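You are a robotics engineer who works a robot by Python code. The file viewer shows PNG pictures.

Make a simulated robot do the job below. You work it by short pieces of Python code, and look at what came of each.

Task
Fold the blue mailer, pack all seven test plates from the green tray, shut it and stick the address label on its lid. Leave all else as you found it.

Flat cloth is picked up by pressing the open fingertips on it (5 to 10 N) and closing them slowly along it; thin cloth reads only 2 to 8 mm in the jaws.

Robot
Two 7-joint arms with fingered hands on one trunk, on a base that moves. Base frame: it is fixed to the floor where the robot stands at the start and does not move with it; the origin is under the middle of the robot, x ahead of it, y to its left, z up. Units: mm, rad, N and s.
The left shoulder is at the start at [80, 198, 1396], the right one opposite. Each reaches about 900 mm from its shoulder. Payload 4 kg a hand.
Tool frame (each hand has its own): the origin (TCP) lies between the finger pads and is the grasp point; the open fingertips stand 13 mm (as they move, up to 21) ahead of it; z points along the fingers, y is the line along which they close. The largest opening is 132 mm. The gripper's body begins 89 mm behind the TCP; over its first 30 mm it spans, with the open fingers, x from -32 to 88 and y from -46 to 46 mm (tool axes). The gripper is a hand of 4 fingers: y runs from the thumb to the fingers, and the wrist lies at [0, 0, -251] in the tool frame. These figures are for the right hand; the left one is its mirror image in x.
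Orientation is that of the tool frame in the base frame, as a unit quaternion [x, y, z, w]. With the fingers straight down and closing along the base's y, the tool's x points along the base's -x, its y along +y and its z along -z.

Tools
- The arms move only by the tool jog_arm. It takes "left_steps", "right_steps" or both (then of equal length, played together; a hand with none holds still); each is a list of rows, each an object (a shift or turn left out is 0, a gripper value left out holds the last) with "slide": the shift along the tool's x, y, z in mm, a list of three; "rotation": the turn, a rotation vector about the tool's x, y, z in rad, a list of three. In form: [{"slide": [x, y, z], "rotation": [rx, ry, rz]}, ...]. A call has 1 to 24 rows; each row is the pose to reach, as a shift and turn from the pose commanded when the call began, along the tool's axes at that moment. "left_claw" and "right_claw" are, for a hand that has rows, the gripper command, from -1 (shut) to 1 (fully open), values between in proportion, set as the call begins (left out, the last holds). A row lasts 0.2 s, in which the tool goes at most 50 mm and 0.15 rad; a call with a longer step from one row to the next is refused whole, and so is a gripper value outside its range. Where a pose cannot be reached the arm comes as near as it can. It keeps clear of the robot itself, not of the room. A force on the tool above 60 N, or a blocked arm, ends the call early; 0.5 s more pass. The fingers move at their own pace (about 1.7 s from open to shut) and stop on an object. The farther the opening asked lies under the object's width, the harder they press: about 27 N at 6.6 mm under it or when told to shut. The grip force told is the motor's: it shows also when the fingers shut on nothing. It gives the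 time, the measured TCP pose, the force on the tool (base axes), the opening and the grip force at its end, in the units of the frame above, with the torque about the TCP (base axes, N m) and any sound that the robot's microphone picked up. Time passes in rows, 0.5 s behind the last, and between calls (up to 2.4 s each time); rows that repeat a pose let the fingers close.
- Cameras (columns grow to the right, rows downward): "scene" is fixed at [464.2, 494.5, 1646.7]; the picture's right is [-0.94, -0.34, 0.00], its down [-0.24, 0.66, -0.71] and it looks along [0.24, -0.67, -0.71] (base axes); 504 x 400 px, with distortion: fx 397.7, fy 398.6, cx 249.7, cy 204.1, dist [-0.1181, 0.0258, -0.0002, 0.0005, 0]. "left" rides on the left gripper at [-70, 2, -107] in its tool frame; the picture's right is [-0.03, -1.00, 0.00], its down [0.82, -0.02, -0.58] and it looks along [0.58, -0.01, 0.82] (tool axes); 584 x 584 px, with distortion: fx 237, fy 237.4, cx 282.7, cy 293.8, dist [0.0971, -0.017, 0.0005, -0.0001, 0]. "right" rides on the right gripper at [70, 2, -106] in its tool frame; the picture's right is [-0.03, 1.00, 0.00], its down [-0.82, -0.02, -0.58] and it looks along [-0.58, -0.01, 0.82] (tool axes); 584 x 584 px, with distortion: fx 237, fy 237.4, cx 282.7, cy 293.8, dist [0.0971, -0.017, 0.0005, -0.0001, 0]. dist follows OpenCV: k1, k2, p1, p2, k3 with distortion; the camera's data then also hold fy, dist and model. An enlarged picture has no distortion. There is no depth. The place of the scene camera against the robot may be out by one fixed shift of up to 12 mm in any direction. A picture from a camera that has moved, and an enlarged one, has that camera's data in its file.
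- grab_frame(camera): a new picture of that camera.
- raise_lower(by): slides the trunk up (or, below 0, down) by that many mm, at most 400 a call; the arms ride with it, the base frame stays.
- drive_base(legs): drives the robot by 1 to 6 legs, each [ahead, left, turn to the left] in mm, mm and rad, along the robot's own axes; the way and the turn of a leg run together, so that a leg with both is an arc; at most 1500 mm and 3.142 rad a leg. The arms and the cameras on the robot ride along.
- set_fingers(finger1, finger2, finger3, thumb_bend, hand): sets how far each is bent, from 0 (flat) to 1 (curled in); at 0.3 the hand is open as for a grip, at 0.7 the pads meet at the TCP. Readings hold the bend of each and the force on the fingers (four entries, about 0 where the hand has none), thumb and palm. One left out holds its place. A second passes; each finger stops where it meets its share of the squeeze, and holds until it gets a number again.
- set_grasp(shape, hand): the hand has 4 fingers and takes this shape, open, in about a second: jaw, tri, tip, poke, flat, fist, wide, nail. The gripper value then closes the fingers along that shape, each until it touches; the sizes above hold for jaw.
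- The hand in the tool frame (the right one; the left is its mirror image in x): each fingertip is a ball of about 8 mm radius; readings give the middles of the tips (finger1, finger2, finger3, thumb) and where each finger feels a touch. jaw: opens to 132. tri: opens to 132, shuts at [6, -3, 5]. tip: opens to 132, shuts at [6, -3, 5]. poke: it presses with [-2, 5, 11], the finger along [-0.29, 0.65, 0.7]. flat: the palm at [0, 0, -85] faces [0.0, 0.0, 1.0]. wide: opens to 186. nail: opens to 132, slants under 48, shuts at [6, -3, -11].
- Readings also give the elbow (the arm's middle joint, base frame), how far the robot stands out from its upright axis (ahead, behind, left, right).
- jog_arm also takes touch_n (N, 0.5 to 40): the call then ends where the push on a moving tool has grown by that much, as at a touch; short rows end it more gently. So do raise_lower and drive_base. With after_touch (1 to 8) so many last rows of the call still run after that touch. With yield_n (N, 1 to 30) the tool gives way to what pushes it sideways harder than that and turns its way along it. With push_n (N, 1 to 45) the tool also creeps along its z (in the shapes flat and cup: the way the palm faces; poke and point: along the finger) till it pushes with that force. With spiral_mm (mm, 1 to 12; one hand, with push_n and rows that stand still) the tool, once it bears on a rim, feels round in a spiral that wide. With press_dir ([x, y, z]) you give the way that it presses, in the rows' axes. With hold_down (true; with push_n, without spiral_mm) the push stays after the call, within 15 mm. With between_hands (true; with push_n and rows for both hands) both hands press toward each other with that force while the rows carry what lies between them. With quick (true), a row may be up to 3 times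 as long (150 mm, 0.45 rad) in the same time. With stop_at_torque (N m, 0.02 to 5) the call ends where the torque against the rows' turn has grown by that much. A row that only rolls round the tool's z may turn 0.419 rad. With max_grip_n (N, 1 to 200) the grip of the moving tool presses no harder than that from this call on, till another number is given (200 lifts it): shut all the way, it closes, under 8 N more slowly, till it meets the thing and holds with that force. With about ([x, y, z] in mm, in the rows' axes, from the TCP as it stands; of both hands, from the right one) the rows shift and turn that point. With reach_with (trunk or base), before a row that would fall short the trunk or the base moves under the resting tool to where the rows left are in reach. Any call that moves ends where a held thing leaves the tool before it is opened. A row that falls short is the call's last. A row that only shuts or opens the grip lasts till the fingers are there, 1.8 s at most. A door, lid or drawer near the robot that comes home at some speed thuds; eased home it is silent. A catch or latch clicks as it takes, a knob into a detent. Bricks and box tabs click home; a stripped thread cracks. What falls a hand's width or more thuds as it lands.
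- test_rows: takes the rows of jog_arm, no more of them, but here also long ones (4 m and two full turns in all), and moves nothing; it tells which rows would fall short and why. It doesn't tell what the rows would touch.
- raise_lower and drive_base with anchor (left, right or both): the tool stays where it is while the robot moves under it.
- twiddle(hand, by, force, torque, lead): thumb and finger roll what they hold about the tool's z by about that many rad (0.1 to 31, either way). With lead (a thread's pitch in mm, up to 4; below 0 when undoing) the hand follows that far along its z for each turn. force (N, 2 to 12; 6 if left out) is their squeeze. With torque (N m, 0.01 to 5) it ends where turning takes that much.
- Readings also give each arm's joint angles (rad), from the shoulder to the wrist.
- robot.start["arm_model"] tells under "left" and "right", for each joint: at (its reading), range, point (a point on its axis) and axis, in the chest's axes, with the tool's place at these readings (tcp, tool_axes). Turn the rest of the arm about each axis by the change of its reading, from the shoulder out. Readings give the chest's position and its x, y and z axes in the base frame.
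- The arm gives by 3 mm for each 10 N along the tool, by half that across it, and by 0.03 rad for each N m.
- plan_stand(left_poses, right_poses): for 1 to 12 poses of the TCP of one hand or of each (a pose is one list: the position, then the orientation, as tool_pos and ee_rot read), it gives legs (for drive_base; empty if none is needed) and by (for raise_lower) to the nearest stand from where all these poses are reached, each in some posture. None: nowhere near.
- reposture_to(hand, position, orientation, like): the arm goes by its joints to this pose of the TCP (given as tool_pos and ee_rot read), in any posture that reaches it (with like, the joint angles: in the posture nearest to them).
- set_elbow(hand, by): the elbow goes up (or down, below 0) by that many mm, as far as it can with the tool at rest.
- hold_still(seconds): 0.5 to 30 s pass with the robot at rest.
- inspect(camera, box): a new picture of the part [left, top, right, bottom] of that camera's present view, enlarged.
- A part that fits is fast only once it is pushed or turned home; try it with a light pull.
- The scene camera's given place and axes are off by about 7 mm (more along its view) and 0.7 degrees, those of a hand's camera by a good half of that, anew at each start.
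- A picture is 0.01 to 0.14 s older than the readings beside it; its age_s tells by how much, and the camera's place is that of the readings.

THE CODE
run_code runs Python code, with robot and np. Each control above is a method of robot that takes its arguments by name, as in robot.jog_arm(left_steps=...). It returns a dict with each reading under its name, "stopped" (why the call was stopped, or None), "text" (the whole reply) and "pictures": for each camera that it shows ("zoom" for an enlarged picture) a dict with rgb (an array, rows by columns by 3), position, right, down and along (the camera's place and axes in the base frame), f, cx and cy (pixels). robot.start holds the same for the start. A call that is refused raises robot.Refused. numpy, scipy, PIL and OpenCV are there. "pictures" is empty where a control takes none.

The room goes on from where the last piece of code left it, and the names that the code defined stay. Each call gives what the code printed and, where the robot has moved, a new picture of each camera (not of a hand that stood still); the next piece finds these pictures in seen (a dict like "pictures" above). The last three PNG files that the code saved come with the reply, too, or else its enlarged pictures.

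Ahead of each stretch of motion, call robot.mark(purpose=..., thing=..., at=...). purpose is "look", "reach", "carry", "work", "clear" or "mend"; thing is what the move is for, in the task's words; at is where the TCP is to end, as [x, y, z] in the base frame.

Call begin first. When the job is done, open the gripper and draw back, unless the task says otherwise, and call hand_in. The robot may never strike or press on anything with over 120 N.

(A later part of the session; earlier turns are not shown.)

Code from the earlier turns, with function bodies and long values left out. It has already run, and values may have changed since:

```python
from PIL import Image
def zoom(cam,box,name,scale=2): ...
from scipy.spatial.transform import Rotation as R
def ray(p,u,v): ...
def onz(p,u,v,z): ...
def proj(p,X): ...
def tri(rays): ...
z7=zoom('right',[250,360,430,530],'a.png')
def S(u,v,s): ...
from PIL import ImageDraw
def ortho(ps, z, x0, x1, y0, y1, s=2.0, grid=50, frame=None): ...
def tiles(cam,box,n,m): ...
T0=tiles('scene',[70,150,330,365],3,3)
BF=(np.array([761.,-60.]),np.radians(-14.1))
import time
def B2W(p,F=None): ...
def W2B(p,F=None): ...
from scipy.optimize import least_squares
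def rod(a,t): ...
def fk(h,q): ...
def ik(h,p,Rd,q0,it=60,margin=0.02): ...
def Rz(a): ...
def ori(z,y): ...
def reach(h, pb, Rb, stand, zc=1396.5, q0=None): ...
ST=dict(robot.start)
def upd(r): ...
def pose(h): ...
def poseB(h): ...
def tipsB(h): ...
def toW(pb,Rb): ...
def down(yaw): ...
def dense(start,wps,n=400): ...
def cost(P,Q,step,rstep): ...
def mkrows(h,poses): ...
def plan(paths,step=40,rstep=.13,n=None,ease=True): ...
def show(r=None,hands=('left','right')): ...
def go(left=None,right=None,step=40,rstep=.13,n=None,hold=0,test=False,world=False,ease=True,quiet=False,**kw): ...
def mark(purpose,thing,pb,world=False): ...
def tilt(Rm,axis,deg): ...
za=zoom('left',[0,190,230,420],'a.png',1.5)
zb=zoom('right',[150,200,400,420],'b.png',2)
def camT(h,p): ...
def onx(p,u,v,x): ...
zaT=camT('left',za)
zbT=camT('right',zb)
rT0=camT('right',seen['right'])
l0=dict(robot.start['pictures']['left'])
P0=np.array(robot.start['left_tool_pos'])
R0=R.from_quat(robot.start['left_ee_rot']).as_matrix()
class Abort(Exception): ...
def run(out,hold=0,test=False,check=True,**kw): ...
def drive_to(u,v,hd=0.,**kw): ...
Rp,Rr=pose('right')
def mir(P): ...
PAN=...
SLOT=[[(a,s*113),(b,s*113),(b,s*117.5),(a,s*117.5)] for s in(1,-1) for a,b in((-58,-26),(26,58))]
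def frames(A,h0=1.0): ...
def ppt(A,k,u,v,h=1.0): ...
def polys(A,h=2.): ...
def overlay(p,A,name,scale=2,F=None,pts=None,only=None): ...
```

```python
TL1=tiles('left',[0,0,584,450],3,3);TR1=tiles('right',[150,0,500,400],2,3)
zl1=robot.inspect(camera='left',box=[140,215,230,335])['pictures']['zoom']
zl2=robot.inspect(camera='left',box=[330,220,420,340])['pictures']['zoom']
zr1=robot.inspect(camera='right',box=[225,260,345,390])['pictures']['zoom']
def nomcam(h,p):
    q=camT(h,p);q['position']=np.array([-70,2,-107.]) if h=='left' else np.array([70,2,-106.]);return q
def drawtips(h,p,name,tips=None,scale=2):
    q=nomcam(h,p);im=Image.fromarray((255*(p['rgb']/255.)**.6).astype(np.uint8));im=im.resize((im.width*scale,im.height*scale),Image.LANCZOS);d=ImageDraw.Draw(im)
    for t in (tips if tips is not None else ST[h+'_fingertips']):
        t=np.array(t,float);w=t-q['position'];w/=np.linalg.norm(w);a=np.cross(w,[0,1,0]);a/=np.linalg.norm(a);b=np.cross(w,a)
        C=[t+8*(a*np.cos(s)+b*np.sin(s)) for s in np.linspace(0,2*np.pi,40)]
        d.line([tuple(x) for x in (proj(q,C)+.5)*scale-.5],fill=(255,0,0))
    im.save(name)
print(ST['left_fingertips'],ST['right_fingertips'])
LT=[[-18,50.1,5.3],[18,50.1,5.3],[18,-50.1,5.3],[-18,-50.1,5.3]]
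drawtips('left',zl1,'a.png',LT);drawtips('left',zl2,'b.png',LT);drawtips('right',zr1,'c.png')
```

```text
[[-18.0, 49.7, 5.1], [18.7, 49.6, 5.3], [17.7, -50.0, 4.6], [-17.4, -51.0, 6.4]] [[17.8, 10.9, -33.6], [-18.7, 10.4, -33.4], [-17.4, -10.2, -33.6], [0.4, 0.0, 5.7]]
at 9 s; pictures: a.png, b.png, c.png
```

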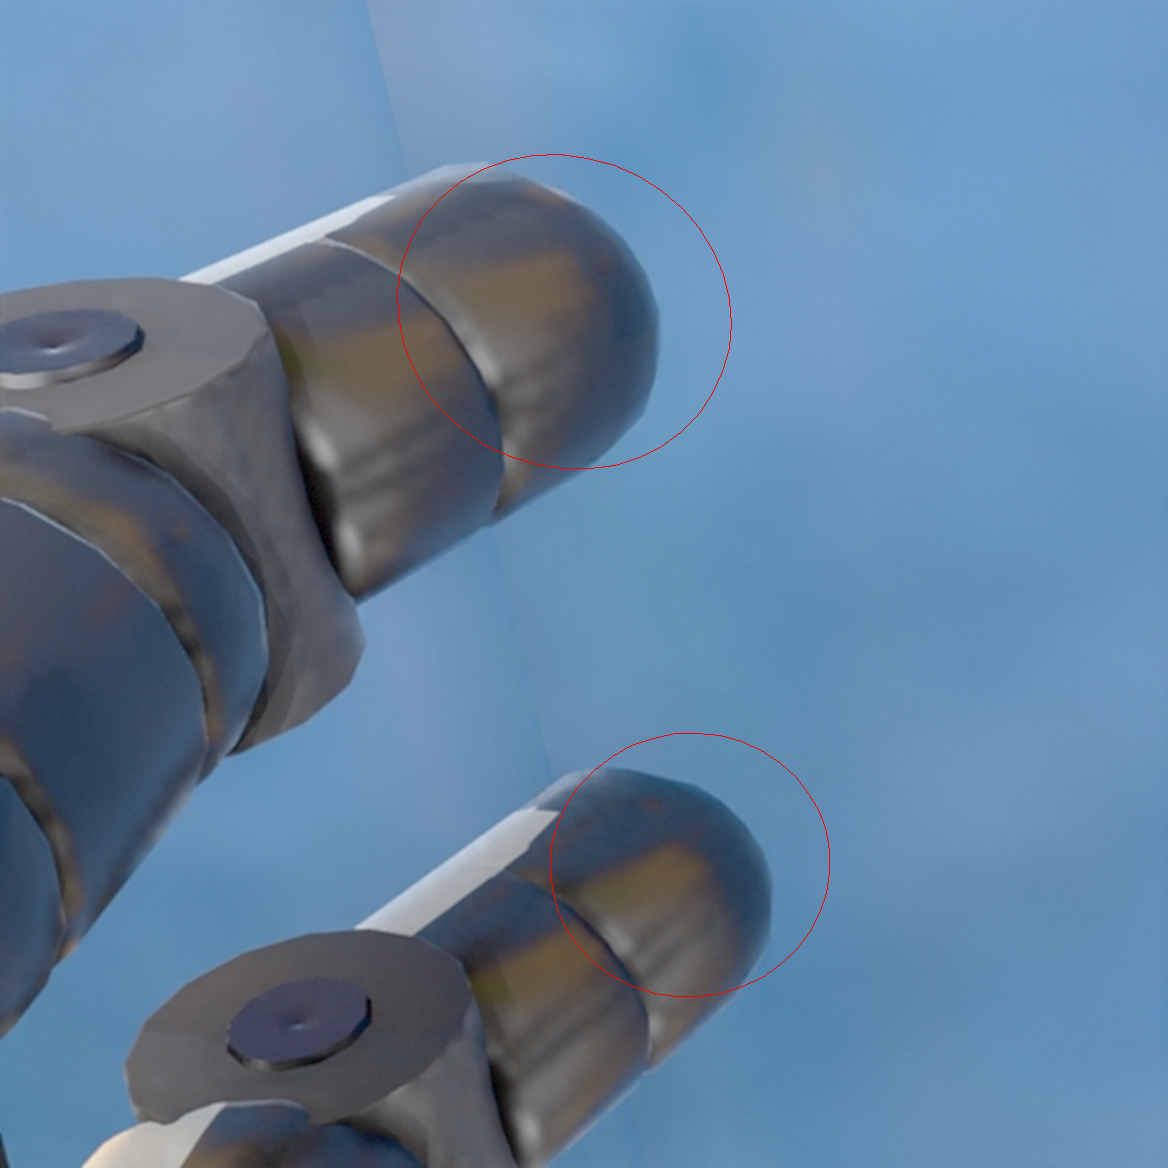

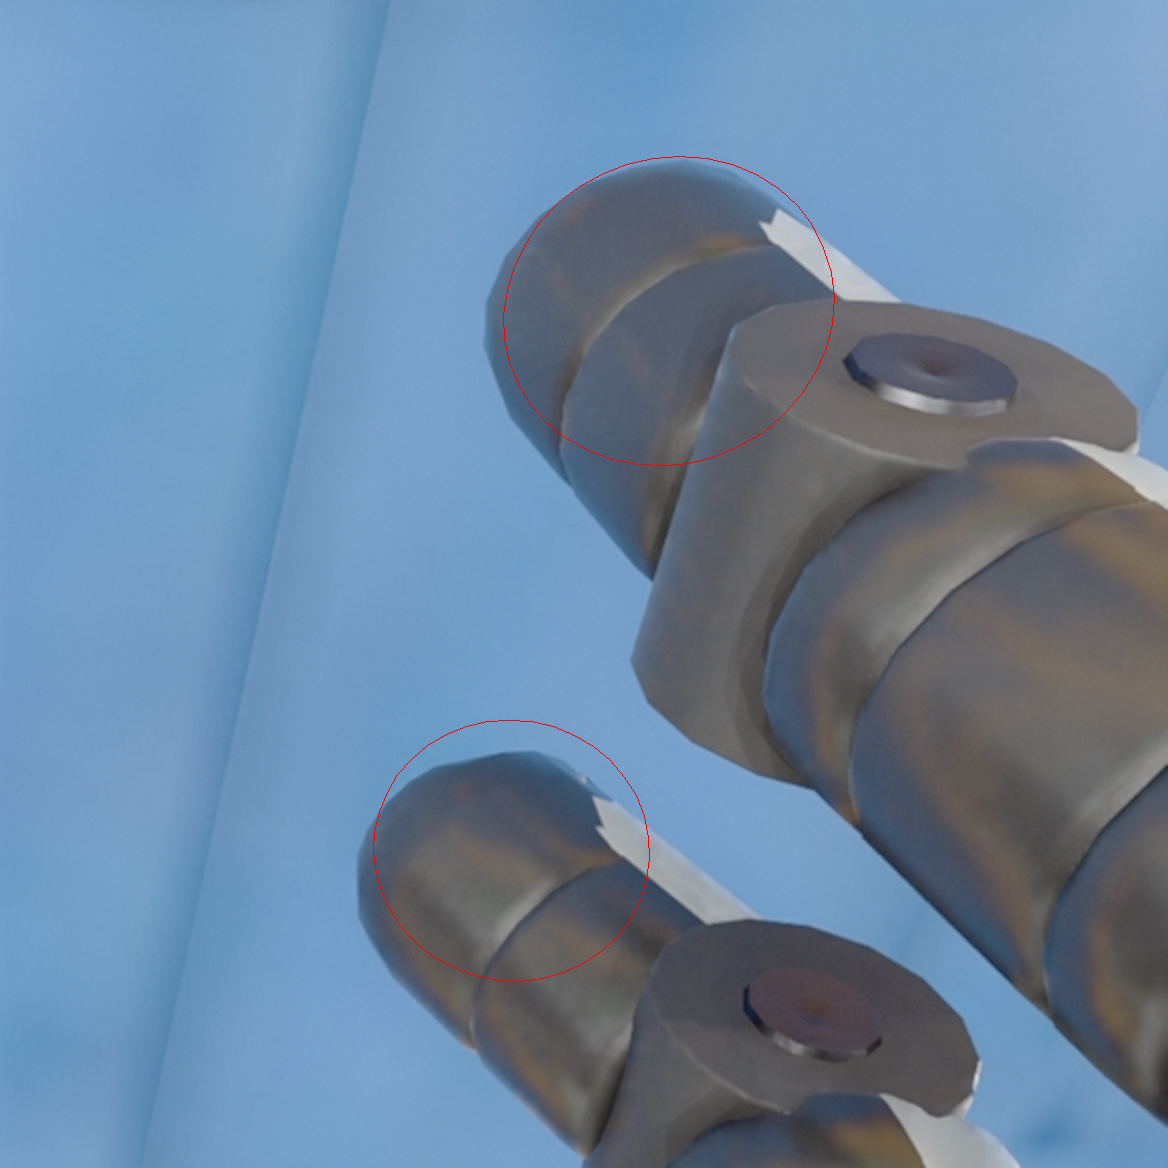

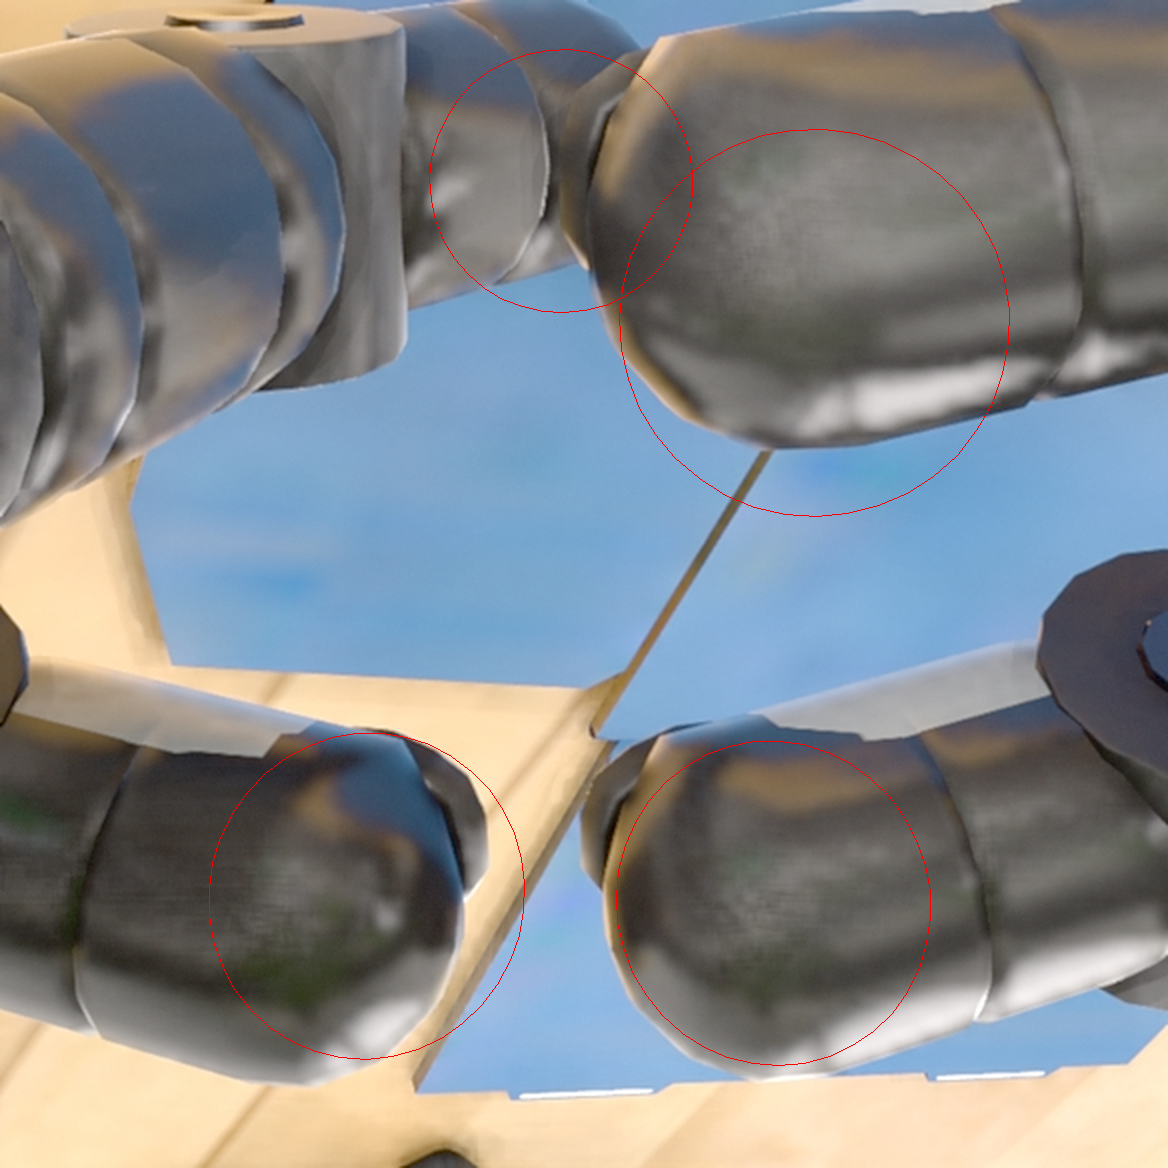

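```python
from scipy.ndimage import map_coordinates
CAL={c:np.zeros(6) for c in('scene','left','right')}
def cal(p,c,x=None):
    x=CAL[c] if x is None else x
    M=np.stack([p['right'],p['down'],p['along']],1);q=dict(p)
    q['position']=np.array(p['position'])+M@x[:3];M2=M@R.from_rotvec(x[3:]*1e-3).as_matrix()
    q['right'],q['down'],q['along']=M2.T;return q
VIEWS=[('scene',p) for p in T0]+[('right',z7)]+[('right',p) for p in TR1+[zr1]]+[('left',p) for p in TL1]
# outline edges: (panel, a, b)
def outline():
    E=[]
    def add(k,idx):
        P=PAN[k][3]
        for i in idx:E.append((k,np.array(P[i]),np.array(P[(i+1)%len(P)])))
    add('F',[1,4]);add('tuck',[0,3,6])
    for n in 'LR':
        add('eF'+n,[2,3,4]);add('eK'+n,[2,3,4]);add('I'+n,[0,5,10]);add('w'+n,[5,6])
    return E
OUT=outline()
ANG=['F','K','lid','tuck','eFL','eFR','eKL','eKR','SL','SR','IL','IR','wL','wR']
def unpack(x):
    F=(np.array([761,-60])+x[:2],np.radians(-14.1)+x[2]*1e-3);dz=x[3];sc=1+x[4]*1e-3
    return F,dz,sc,dict(zip(ANG,x[23:23+len(ANG)])),{'scene':x[5:11],'left':x[11:17],'right':x[17:23]},x[23+len(ANG):]
def EKEY(i): 
    k,a,b=OUT[i];return (k[:-1] if k[-1] in 'LR' else k,tuple(np.abs(a)),tuple(np.abs(b)))
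EK=sorted(set(EKEY(i) for i in range(len(OUT))));EI=[EK.index(EKEY(i)) for i in range(len(OUT))]
ENRM=[]
for k,a,b in OUT:
    t=(b-a)/np.linalg.norm(b-a);n=np.array([t[1],-t[0]]);c=np.mean(PAN[k][3],0)
    ENRM.append(n if n@(a-c)>0 else -n)
def epts(x,i,ts,off=0,T=None):
    F,dz,sc,A,C,eo=unpack(x);k,a,b=OUT[i];T=T or frames(A)
    P=a+(b-a)*ts[:,None]+ENRM[i]*(off+eo[EI[i]]);P=np.c_[P,np.full(len(ts),2.)]@T[k][0].T+T[k][1]
    P[:,:2]*=sc;P[:,2]+=dz;return B2W(P,F)
def collect(x,rng):
    M=[];C=unpack(x)[4]
    for vi,(c,p) in enumerate(VIEWS):
        q=cal(p,c,C[c]);im=p['rgb'].astype(float);bl=im[...,2]-im[...,0];H,W=bl.shape
        for i,(k,a,b) in enumerate(OUT):
            n=max(2,int(np.linalg.norm(b-a)/8));ts=np.linspace(.2,.8,n);offs=np.linspace(-rng,rng,81)
            X=np.stack([epts(x,i,ts,o,frames(unpack(x)[3])) for o in (-rng,0,rng)])
            if ((X[1]-q['position'])@q['along']).min()<20:continue
            U=np.stack([proj(q,Y) for Y in X])
            for j in range(n):
                uv=U[0,j]+(U[2,j]-U[0,j])*np.linspace(0,1,161)[:,None]
                if uv.min()<2 or uv[:,0].max()>W-3 or uv[:,1].max()>H-3:continue
                pr=map_coordinates(bl,[uv[:,1],uv[:,0]],order=1)
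                if pr[:8].min()<55 or pr[-8:].max()>-45:continue
                th=pr[:8].mean()*.35;m=np.argmax(pr<th)
                if (pr[m:]>th+10).any() or np.sum(np.abs(pr)<35)>45:continue
                M.append((vi,i,ts[j],uv[m]))
    return M
TIPS=[('left',nomcam('left',zl1),[-18,50.1,5.3],[(560,190),(615,235),(657,300),(658,360),(643,414)]),('left',nomcam('left',zl1),[18,50.1,5.3],[(620,769),(700,787),(750,825),(772,885),(768,935)]),
('left',nomcam('left',zl2),[-18,-50.1,5.3],[(680,159),(600,178),(540,212),(505,265),(486,335),(500,395)]),('left',nomcam('left',zl2),[18,-50.1,5.3],[(530,751),(440,766),(395,797),(360,860),(360,915)]),
('right',nomcam('right',zr1),[18,10.5,-33.5],[(660,37),(589,210),(612,330),(700,425),(790,448)]),('right',nomcam('right',zr1),[-18,10.5,-33.5],[(603,900),(620,985),(690,1060),(770,1080),(668,733)]),('right',nomcam('right',zr1),[-18,-10.5,-33.5],[(463,900),(450,975),(390,1058),(310,1085),(400,735)])]
def res(x,G):
    F,dz,sc,A,C,eo=unpack(x);T=frames(A);out=[]
    Q=[cal(p,c,C[c]) for c,p in VIEWS]
    for (vi,i),(ts,uv) in G.items():
        q=Q[vi];X=epts(x,i,np.array([0,1.]),0,T);o=q['position'];n=np.cross(X[0]-o,X[1]-o);n/=np.linalg.norm(n)
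        D=np.outer((uv[:,0]-q['cx'])/q['f'],q['right'])+np.outer((uv[:,1]-q['cy'])/q['f'],q['down'])+q['along'];D/=np.linalg.norm(D,axis=1)[:,None]
        out.append(D@n*np.linalg.norm(X.mean(0)-o)/0.4/np.sqrt(len(ts))*1.5)
    for c,p,t,pts in TIPS:
        q=cal(p,c,C[c]);out.append(np.array([(np.linalg.norm(np.cross(np.array(t)-q['position'],ray(q,*S(u,v,2))[1]))-7.9)/.7 for u,v in pts]))
    out+=[x[5:8]/9,x[8:11]/8,x[11:14]/3,x[14:17]/5,x[17:20]/3,x[20:23]/5,x[23:23+len(ANG)]/1.0,eo/.7,x[4:5]/8]
    return np.concatenate(out)
x=np.zeros(23+len(ANG)+len(EK));x[:2]=[-7,4]
t0=time.time()
for rng in(12,6,4):
    M=collect(x,rng);G={}
    for vi,i,t,uv in M:G.setdefault((vi,i),([],[]));G[vi,i][0].append(t);G[vi,i][1].append(uv)
    G={k:(np.array(a),np.array(b)) for k,(a,b) in G.items()}
    s=least_squares(res,x,args=(G,),loss='soft_l1',max_nfev=12);x=s.x
    print(rng,len(M),{c:sum(VIEWS[m[0]][0]==c for m in M) for c in CAL},round(s.cost,1),round(time.time()-t0))
F,dz,sc,A,C,eo=unpack(x);print(F[0],np.degrees(F[1]),dz,sc);print({k:round(v,1) for k,v in A.items()});print({k:v.round(1) for k,v in C.items()});print(eo.round(1))
print(np.sqrt(np.diag(np.linalg.inv(s.jac.T@s.jac)))[:23].round(1));XBA=x
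```

```text
12 405 {'scene': 202, 'left': 72, 'right': 131} 30.4 19
6 456 {'scene': 228, 'left': 81, 'right': 147} 21.4 36
4 440 {'scene': 230, 'left': 83, 'right': 127} 19.9 49
[753.51434861 -57.33637844] -14.446053622699882 0.8958037056456124 0.9867457530059315
{'F': np.float64(0.1), 'K': np.float64(0.0), 'lid': np.float64(-0.2), 'tuck': np.float64(-0.6), 'eFL': np.float64(-0.1), 'eFR': np.float64(0.3), 'eKL': np.float64(0.2), 'eKR': np.float64(0.1), 'SL': np.float64(0.2), 'SR': np.float64(0.1), 'IL': np.float64(0.2), 'IR': np.float64(-0.1), 'wL': np.float64(-0.2), 'wR': np.float64(0.2)}
{'scene': array([  0.9,  -9.1,   4.3, -13.5,   4.3,   1.2]), 'left': array([ 2. , -1.4,  3.9,  2. ,  2. , -3.3]), 'right': array([ 1.2,  2.8, 11.9, -4.9,  5.6, -4. ])}
[ 0.3  0.3  0.7 -0.1 -0.3 -0.7 -0.1 -0.  -0.7  0.   0.3 -0.1 -0.3 -0.4
  0.3  0.2]
[0.4 0.6 1.6 0.6 2.1 2.4 1.7 1.9 1.6 2.3 1.6 0.3 0.4 0.6 1.4 1.4 1.7 0.4
 0.3 0.9 1.3 1.4 1.6]
at 9 s; pictures: none, as the robot has not moved
```

```python
CAL=dict(C);BF=F;ZT=879+dz;SC=sc
PAN={k:(a,None if b is None else (b[0]*SC,b[1]*SC),c,[(u*SC,v*SC) for u,v in P]) for k,(a,b,c,P) in PAN.items()}
SLOT=[[(u*SC,v*SC) for u,v in s] for s in SLOT]
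def pic(c): return cal(robot.grab_frame(camera=c)['pictures'][c],c)
def zoomc(cam,box,name=None,scale=2):
    p=cal(robot.inspect(camera=cam,box=[int(v) for v in box])['pictures']['zoom'],cam)
    if name:
        im=Image.fromarray(p['rgb']);im.resize((int(im.width*scale),int(im.height*scale)),Image.LANCZOS).save(name)
    return p
PT=np.array([0,0,5.6])
def tp(p,Rm,off=PT): return (np.array(p,float)-Rm@off,Rm)
RS=tilt(down(24),[0,1,0],-17);print(RS@[-.29,.65,.7])
mark('reach','blue mailer base and front wall',[14,60,15])
go(left=[([14,60,21],down(180))],right=[tp([-174,-60,16],RS)],step=30)
r=go(left=[([14,60,21],down(180))],n=3,push_n=12,hold_down=True)
print(tipsB('left').round(1),ST['left_fingertips']);show(None,('right',));print(tipsB('right').round(1))
```

```text
[ 8.85317920e-01 -5.49364717e-04 -4.61315379e-01]
stopped: None | t 10.6
  > left joints allow a turn about the tool's z of: [2.618, -3.491]
  > right joints allow a turn about the tool's z of: [0.349, -5.76]
left B [12.7 57.1 20.5] z [-0.  0. -1.] y [-1. -0.  0.] F [ 0.6 -0.   1.1] open 84.4 ff [0.0, 0.0, 0.0, 0.1, 0.1, 0.1] q [-0.33  0.09  0.54  1.2   2.29  2.32 -0.53]
right B [-177.   -60.1   23.8] z [ 0.3  -0.   -0.96] y [0.87 0.41 0.27] F [-0.3  0.  -0.2] open 0.0 ff [0.0, 0.1, 0.0, 0.0, 0.0, 0.0] q [-0.71 -0.47  0.19  2.21  2.22  2.1   2.67]
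stopped: None | t 11.7
  > left joints allow a turn about the tool's z of: [2.618, -3.491]
left B [15.1 58.  15.7] z [-0. -0. -1.] y [-1. -0.  0.] F [-0.8 -2.5 13.2] open 84.9 ff [5.0, 2.8, 5.0, 0.0, 0.0, 0.0] q [-0.32  0.11  0.52  1.19  2.31  2.29 -0.52]
[[-37.3  75.5  10.6]
 [-36.4  40.6  10.1]
 [ 65.1  40.5  11.1]
 [ 66.   75.5   9.2]] [[-17.6, 52.3, 5.1], [17.3, 51.5, 5.7], [17.7, -50.0, 4.6], [-17.4, -51.0, 6.4]]
right B [-178.2  -60.7   23. ] z [ 0.3   0.   -0.95] y [0.87 0.41 0.27] F [0.4 0.2 0.6] open 0.0 ff [0.0, 0.0, 0.1, 0.0, 0.0, 0.0] q [-0.71 -0.47  0.19  2.21  2.22  2.1   2.67]
[[-185.7  -40.1   55.9]
 [-171.8  -73.6   60. ]
 [-190.3  -80.8   54.4]
 [-176.6  -60.4   17.5]]
at 12 s; pictures: scene, right, left
```

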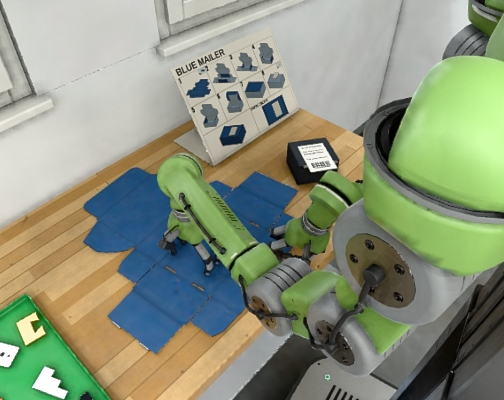

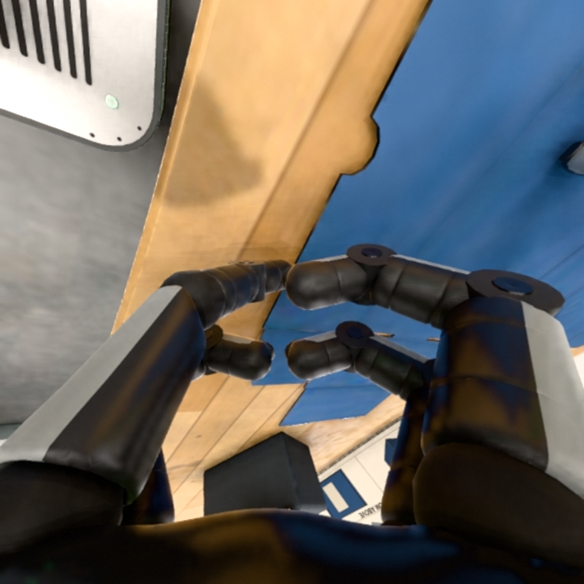

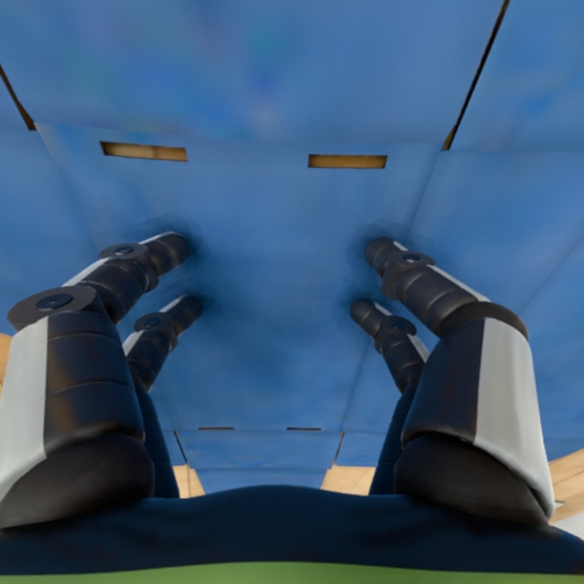

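```python
def tdir(h,d): # box-frame direction -> tool axes
    return [float(x) for x in poseB(h)[1].T@np.array(d,float)]
mark('work','blue mailer front wall',[-170,-60,14])
r=go(right=[tp([-171,-60,5],RS)],step=2.5,ease=False,touch_n=2)
print(tipsB('right')[3].round(1),ST['right_fingertips'][3],ST['right_moment'])
pz=zoomc('right',[230,200,350,320],'a.png')
```

```text
stopped: stopped in row 6 (right hand): the force on the tool changed by as much as was asked; the commanded pose now lies on the row's line, as far along as the tool got | t 13.4
  > right joints allow a turn about the tool's z of: [0.349, -5.76]
  > stopped in row 6 (right hand): the force on the tool changed by as much as was asked; the commanded pose now lies on the row's line, as far along as the tool got
right B [-175.3  -60.1   16.3] z [ 0.29 -0.   -0.96] y [0.88 0.4  0.26] F [-0.   0.4  1. ] open 0.0 ff [0.0, 0.0, 0.1, 0.0, 0.1, 0.0] q [-0.7  -0.46  0.18  2.19  2.24  2.08  2.68]
[-174.3  -60.5   11.6] [-0.2, -0.6, 4.8] [0.01, 0.0, 0.02]
at 13 s; pictures: scene, right, a.png
```

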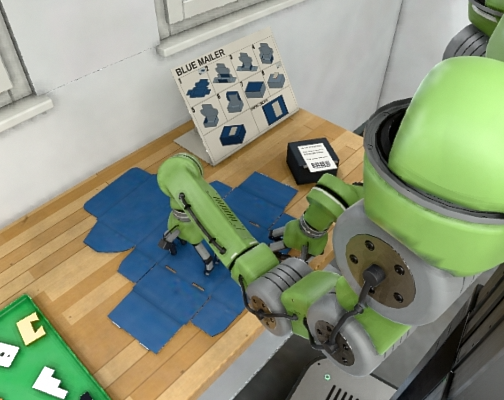

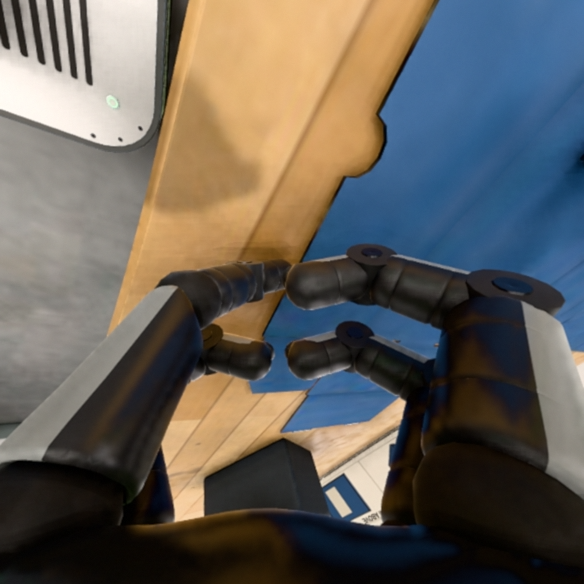

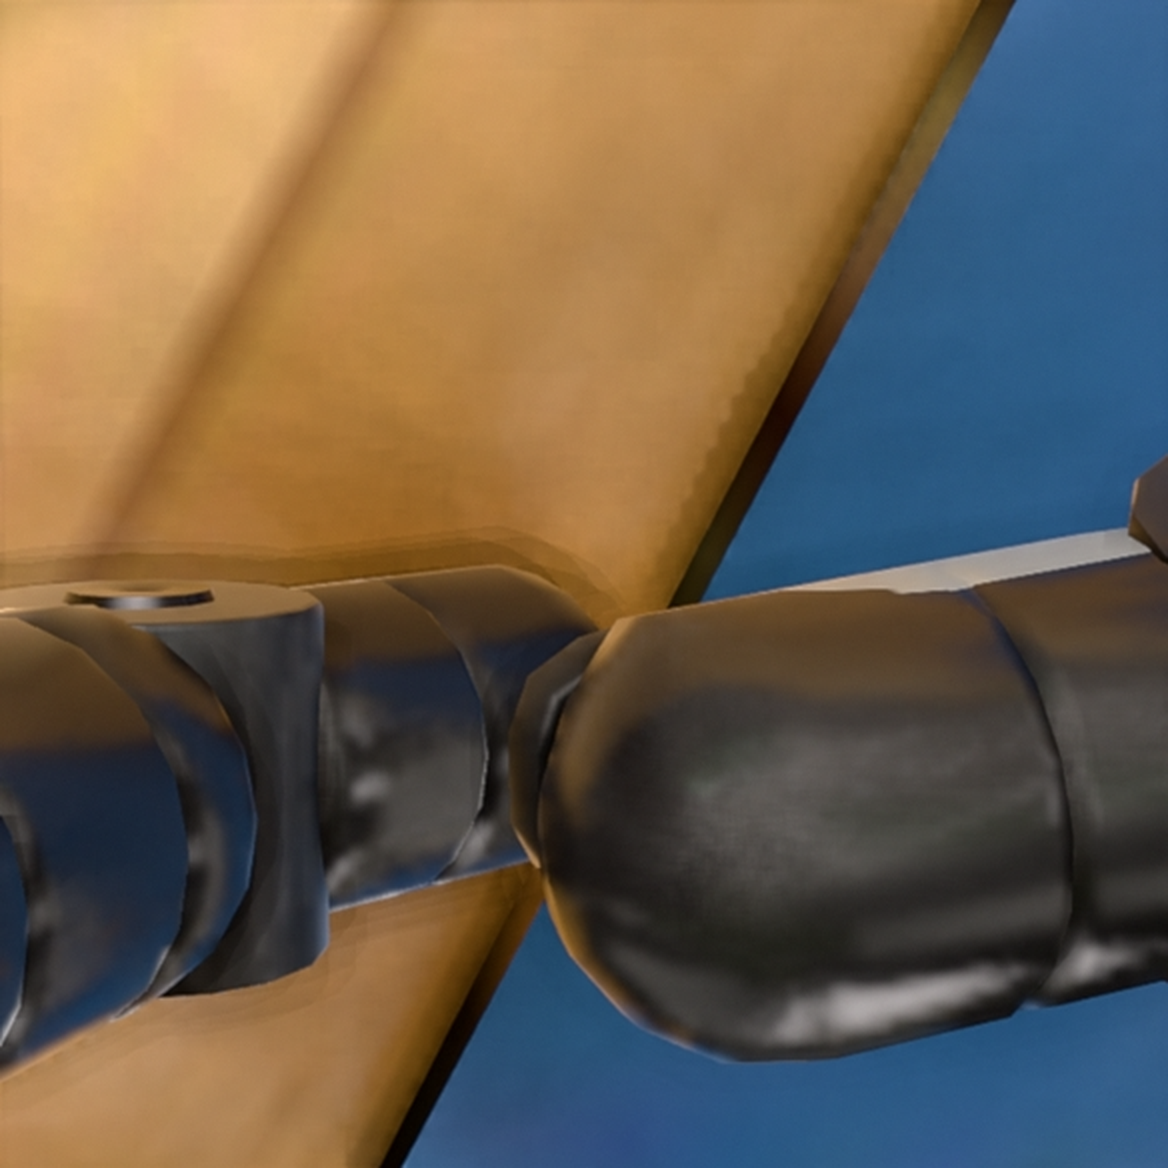

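```python
p0,R0=poseB('right')
us=[0,0,0,3,6,9,11,13,15,16,16,16]
r=run({'right':[toW(p0+[u,0,0],R0) for u in us]},push_n=2.5,press_dir=tdir('right',[0,0,-1]))
show(r);print(tipsB('right')[3].round(1),ST['right_fingertips'][3])
pz=zoomc('right',[230,200,350,320],'a.png')
overlay(pic('right'),{},'b.png');overlay(pic('left'),{},'c.png')
```

```text
stopped: None | t 16.3
  > right joints allow a turn about the tool's z of: [0.349, -5.76]
left B [14.1 58.2 17.5] z [-0.   -0.01 -1.  ] y [-1.  0.  0.] F [ 0.5 -1.5 11. ] open 86.0 ff [7.0, 1.4, 3.2, 0.0, 0.1, 0.0] q [-0.32  0.11  0.52  1.18  2.31  2.29 -0.53]
right B [-160.8  -60.3   16.2] z [ 0.28  0.   -0.96] y [0.88 0.4  0.26] F [-3.9 -0.3  1.9] open 0.0 ff [0.0, 0.0, 0.0, 0.0, 4.6, 0.0] q [-0.65 -0.42  0.19  2.16  2.25  2.1   2.63]
[-160.6  -61.5    9.6] [-0.4, -2.1, 6.4]
at 16 s; pictures: scene, right, a.png, b.png, c.png
```

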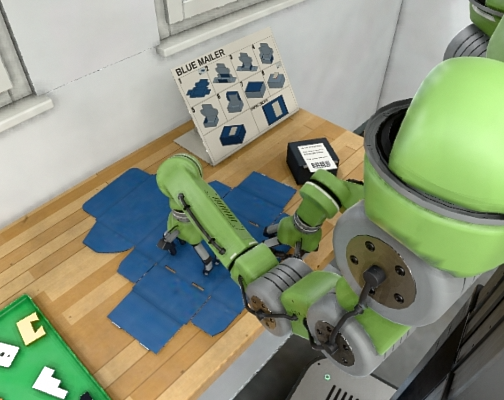

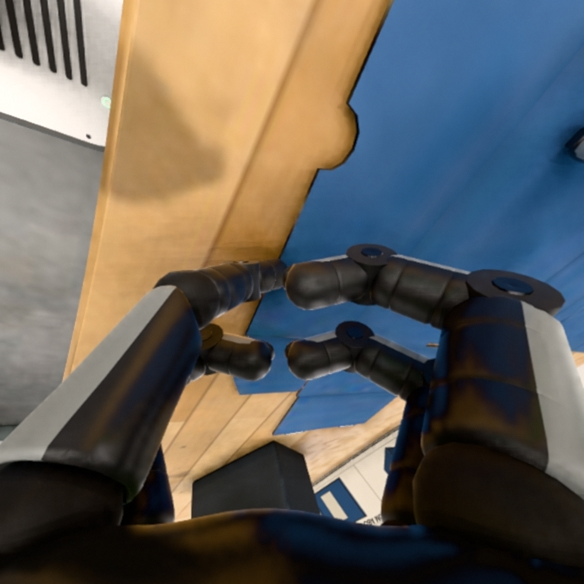

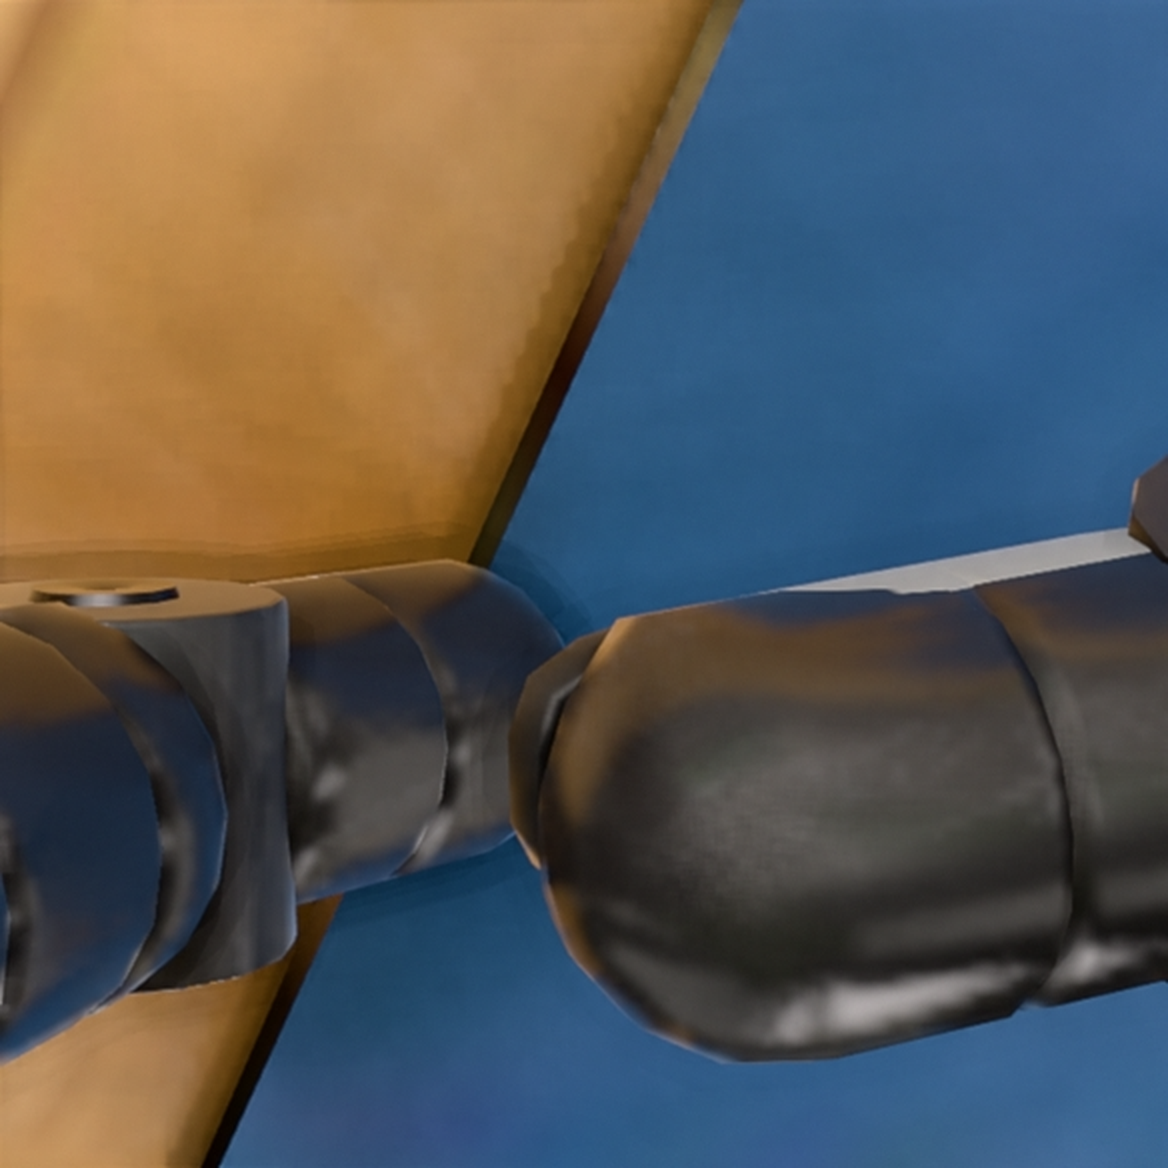

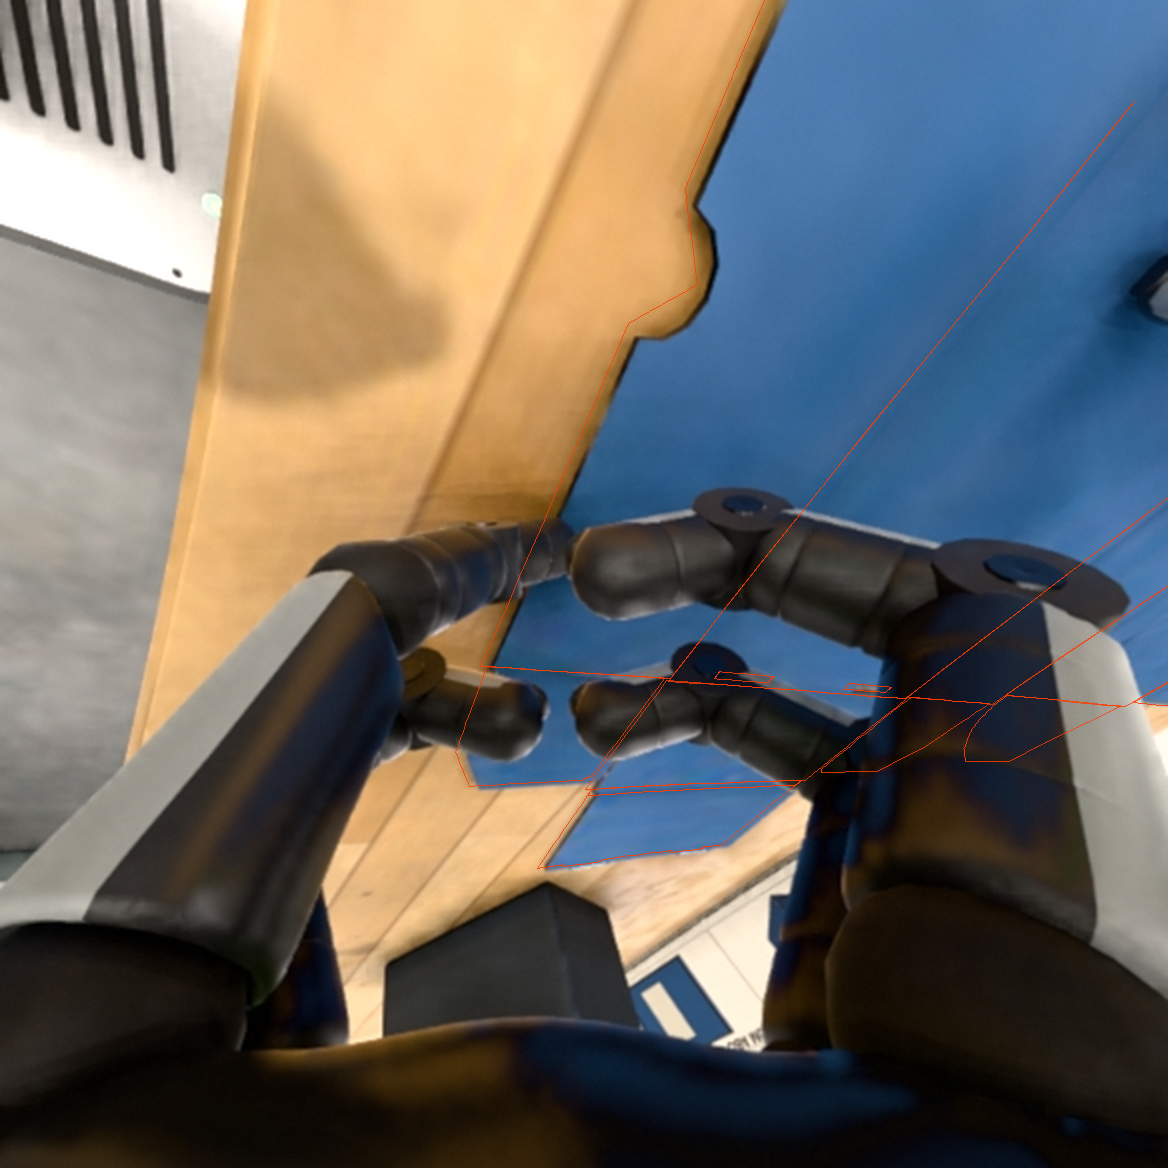

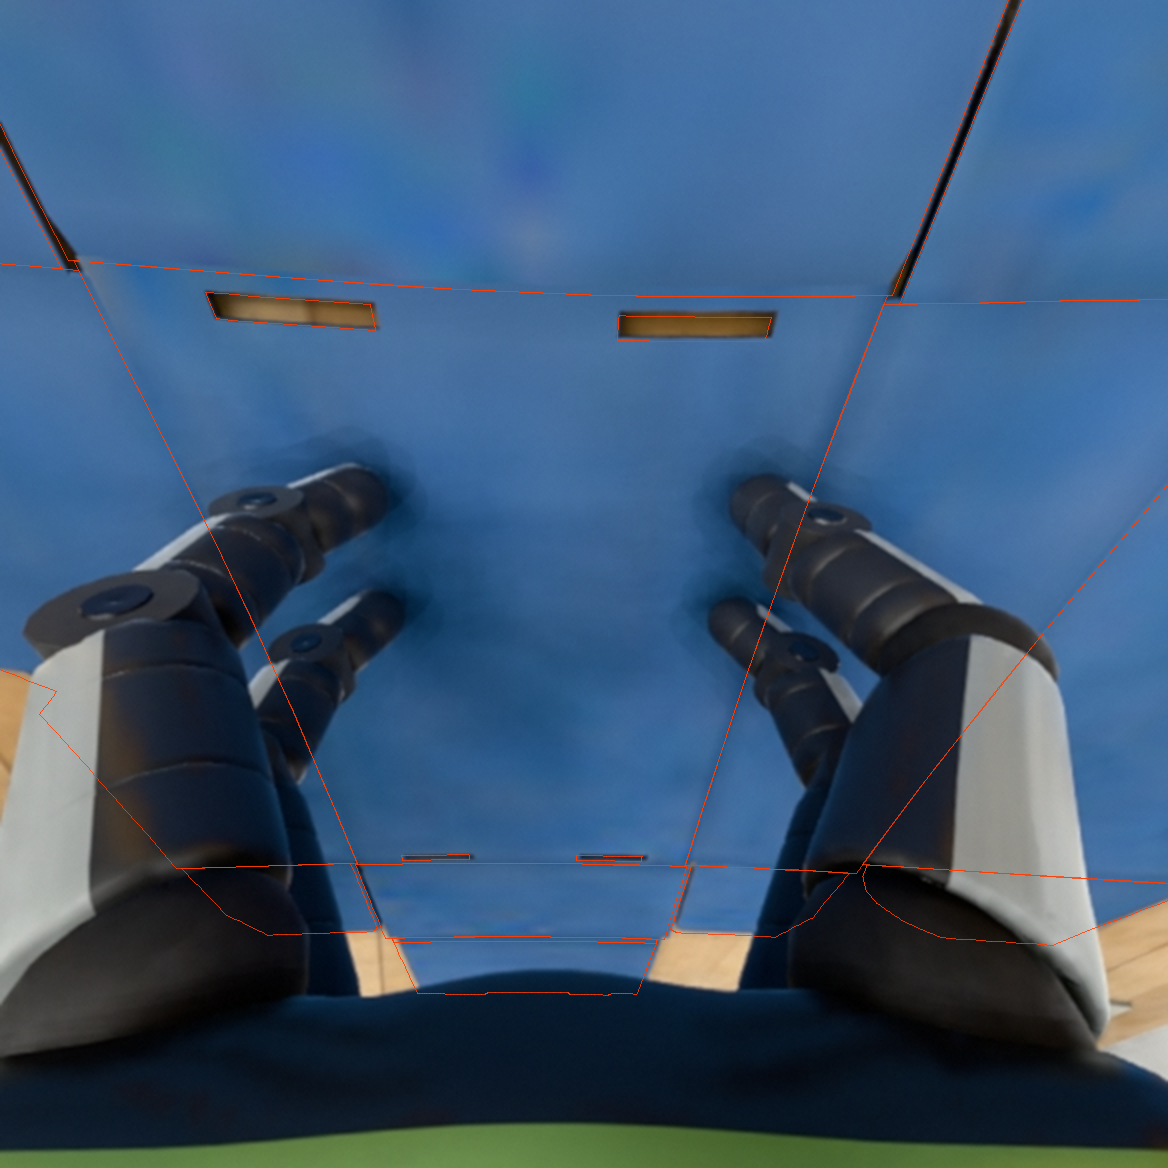

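```python
p0,R0=poseB('right')
r=run({'right':[toW(p0+d,R0) for d in ([0,0,2],[.2,0,5],[.6,0,8],[1.1,0,11],[1.6,0,14])]},hold=2)
show(r);print(tipsB('right')[3].round(1),ST['right_fingertips'][3])
pz=zoomc('right',[230,200,350,320],'a.png')
overlay(pic('right'),{'F':10},'b.png')
```

```text
stopped: None | t 17.8
  > right joints allow a turn about the tool's z of: [0.349, -5.76]
left B [16.1 59.7 17.8] z [-0. -0. -1.] y [-1.  0.  0.] F [ 0.3  0.4 13.4] open 85.1 ff [8.5, 0.0, 4.0, 0.1, 0.0, 0.0] q [-0.32  0.11  0.52  1.18  2.31  2.29 -0.53]
right B [-159.5  -60.7   29.3] z [ 0.29  0.   -0.96] y [0.88 0.4  0.26] F [ 0.2 -0.5 -0.7] open 0.0 ff [0.1, 0.1, 0.0, 0.0, 0.0, 0.1] q [-0.65 -0.43  0.22  2.17  2.21  2.16  2.58]
[-156.9  -59.6   24. ] [0.6, 1.3, 5.8]
at 18 s; pictures: scene, right, a.png, b.png
```

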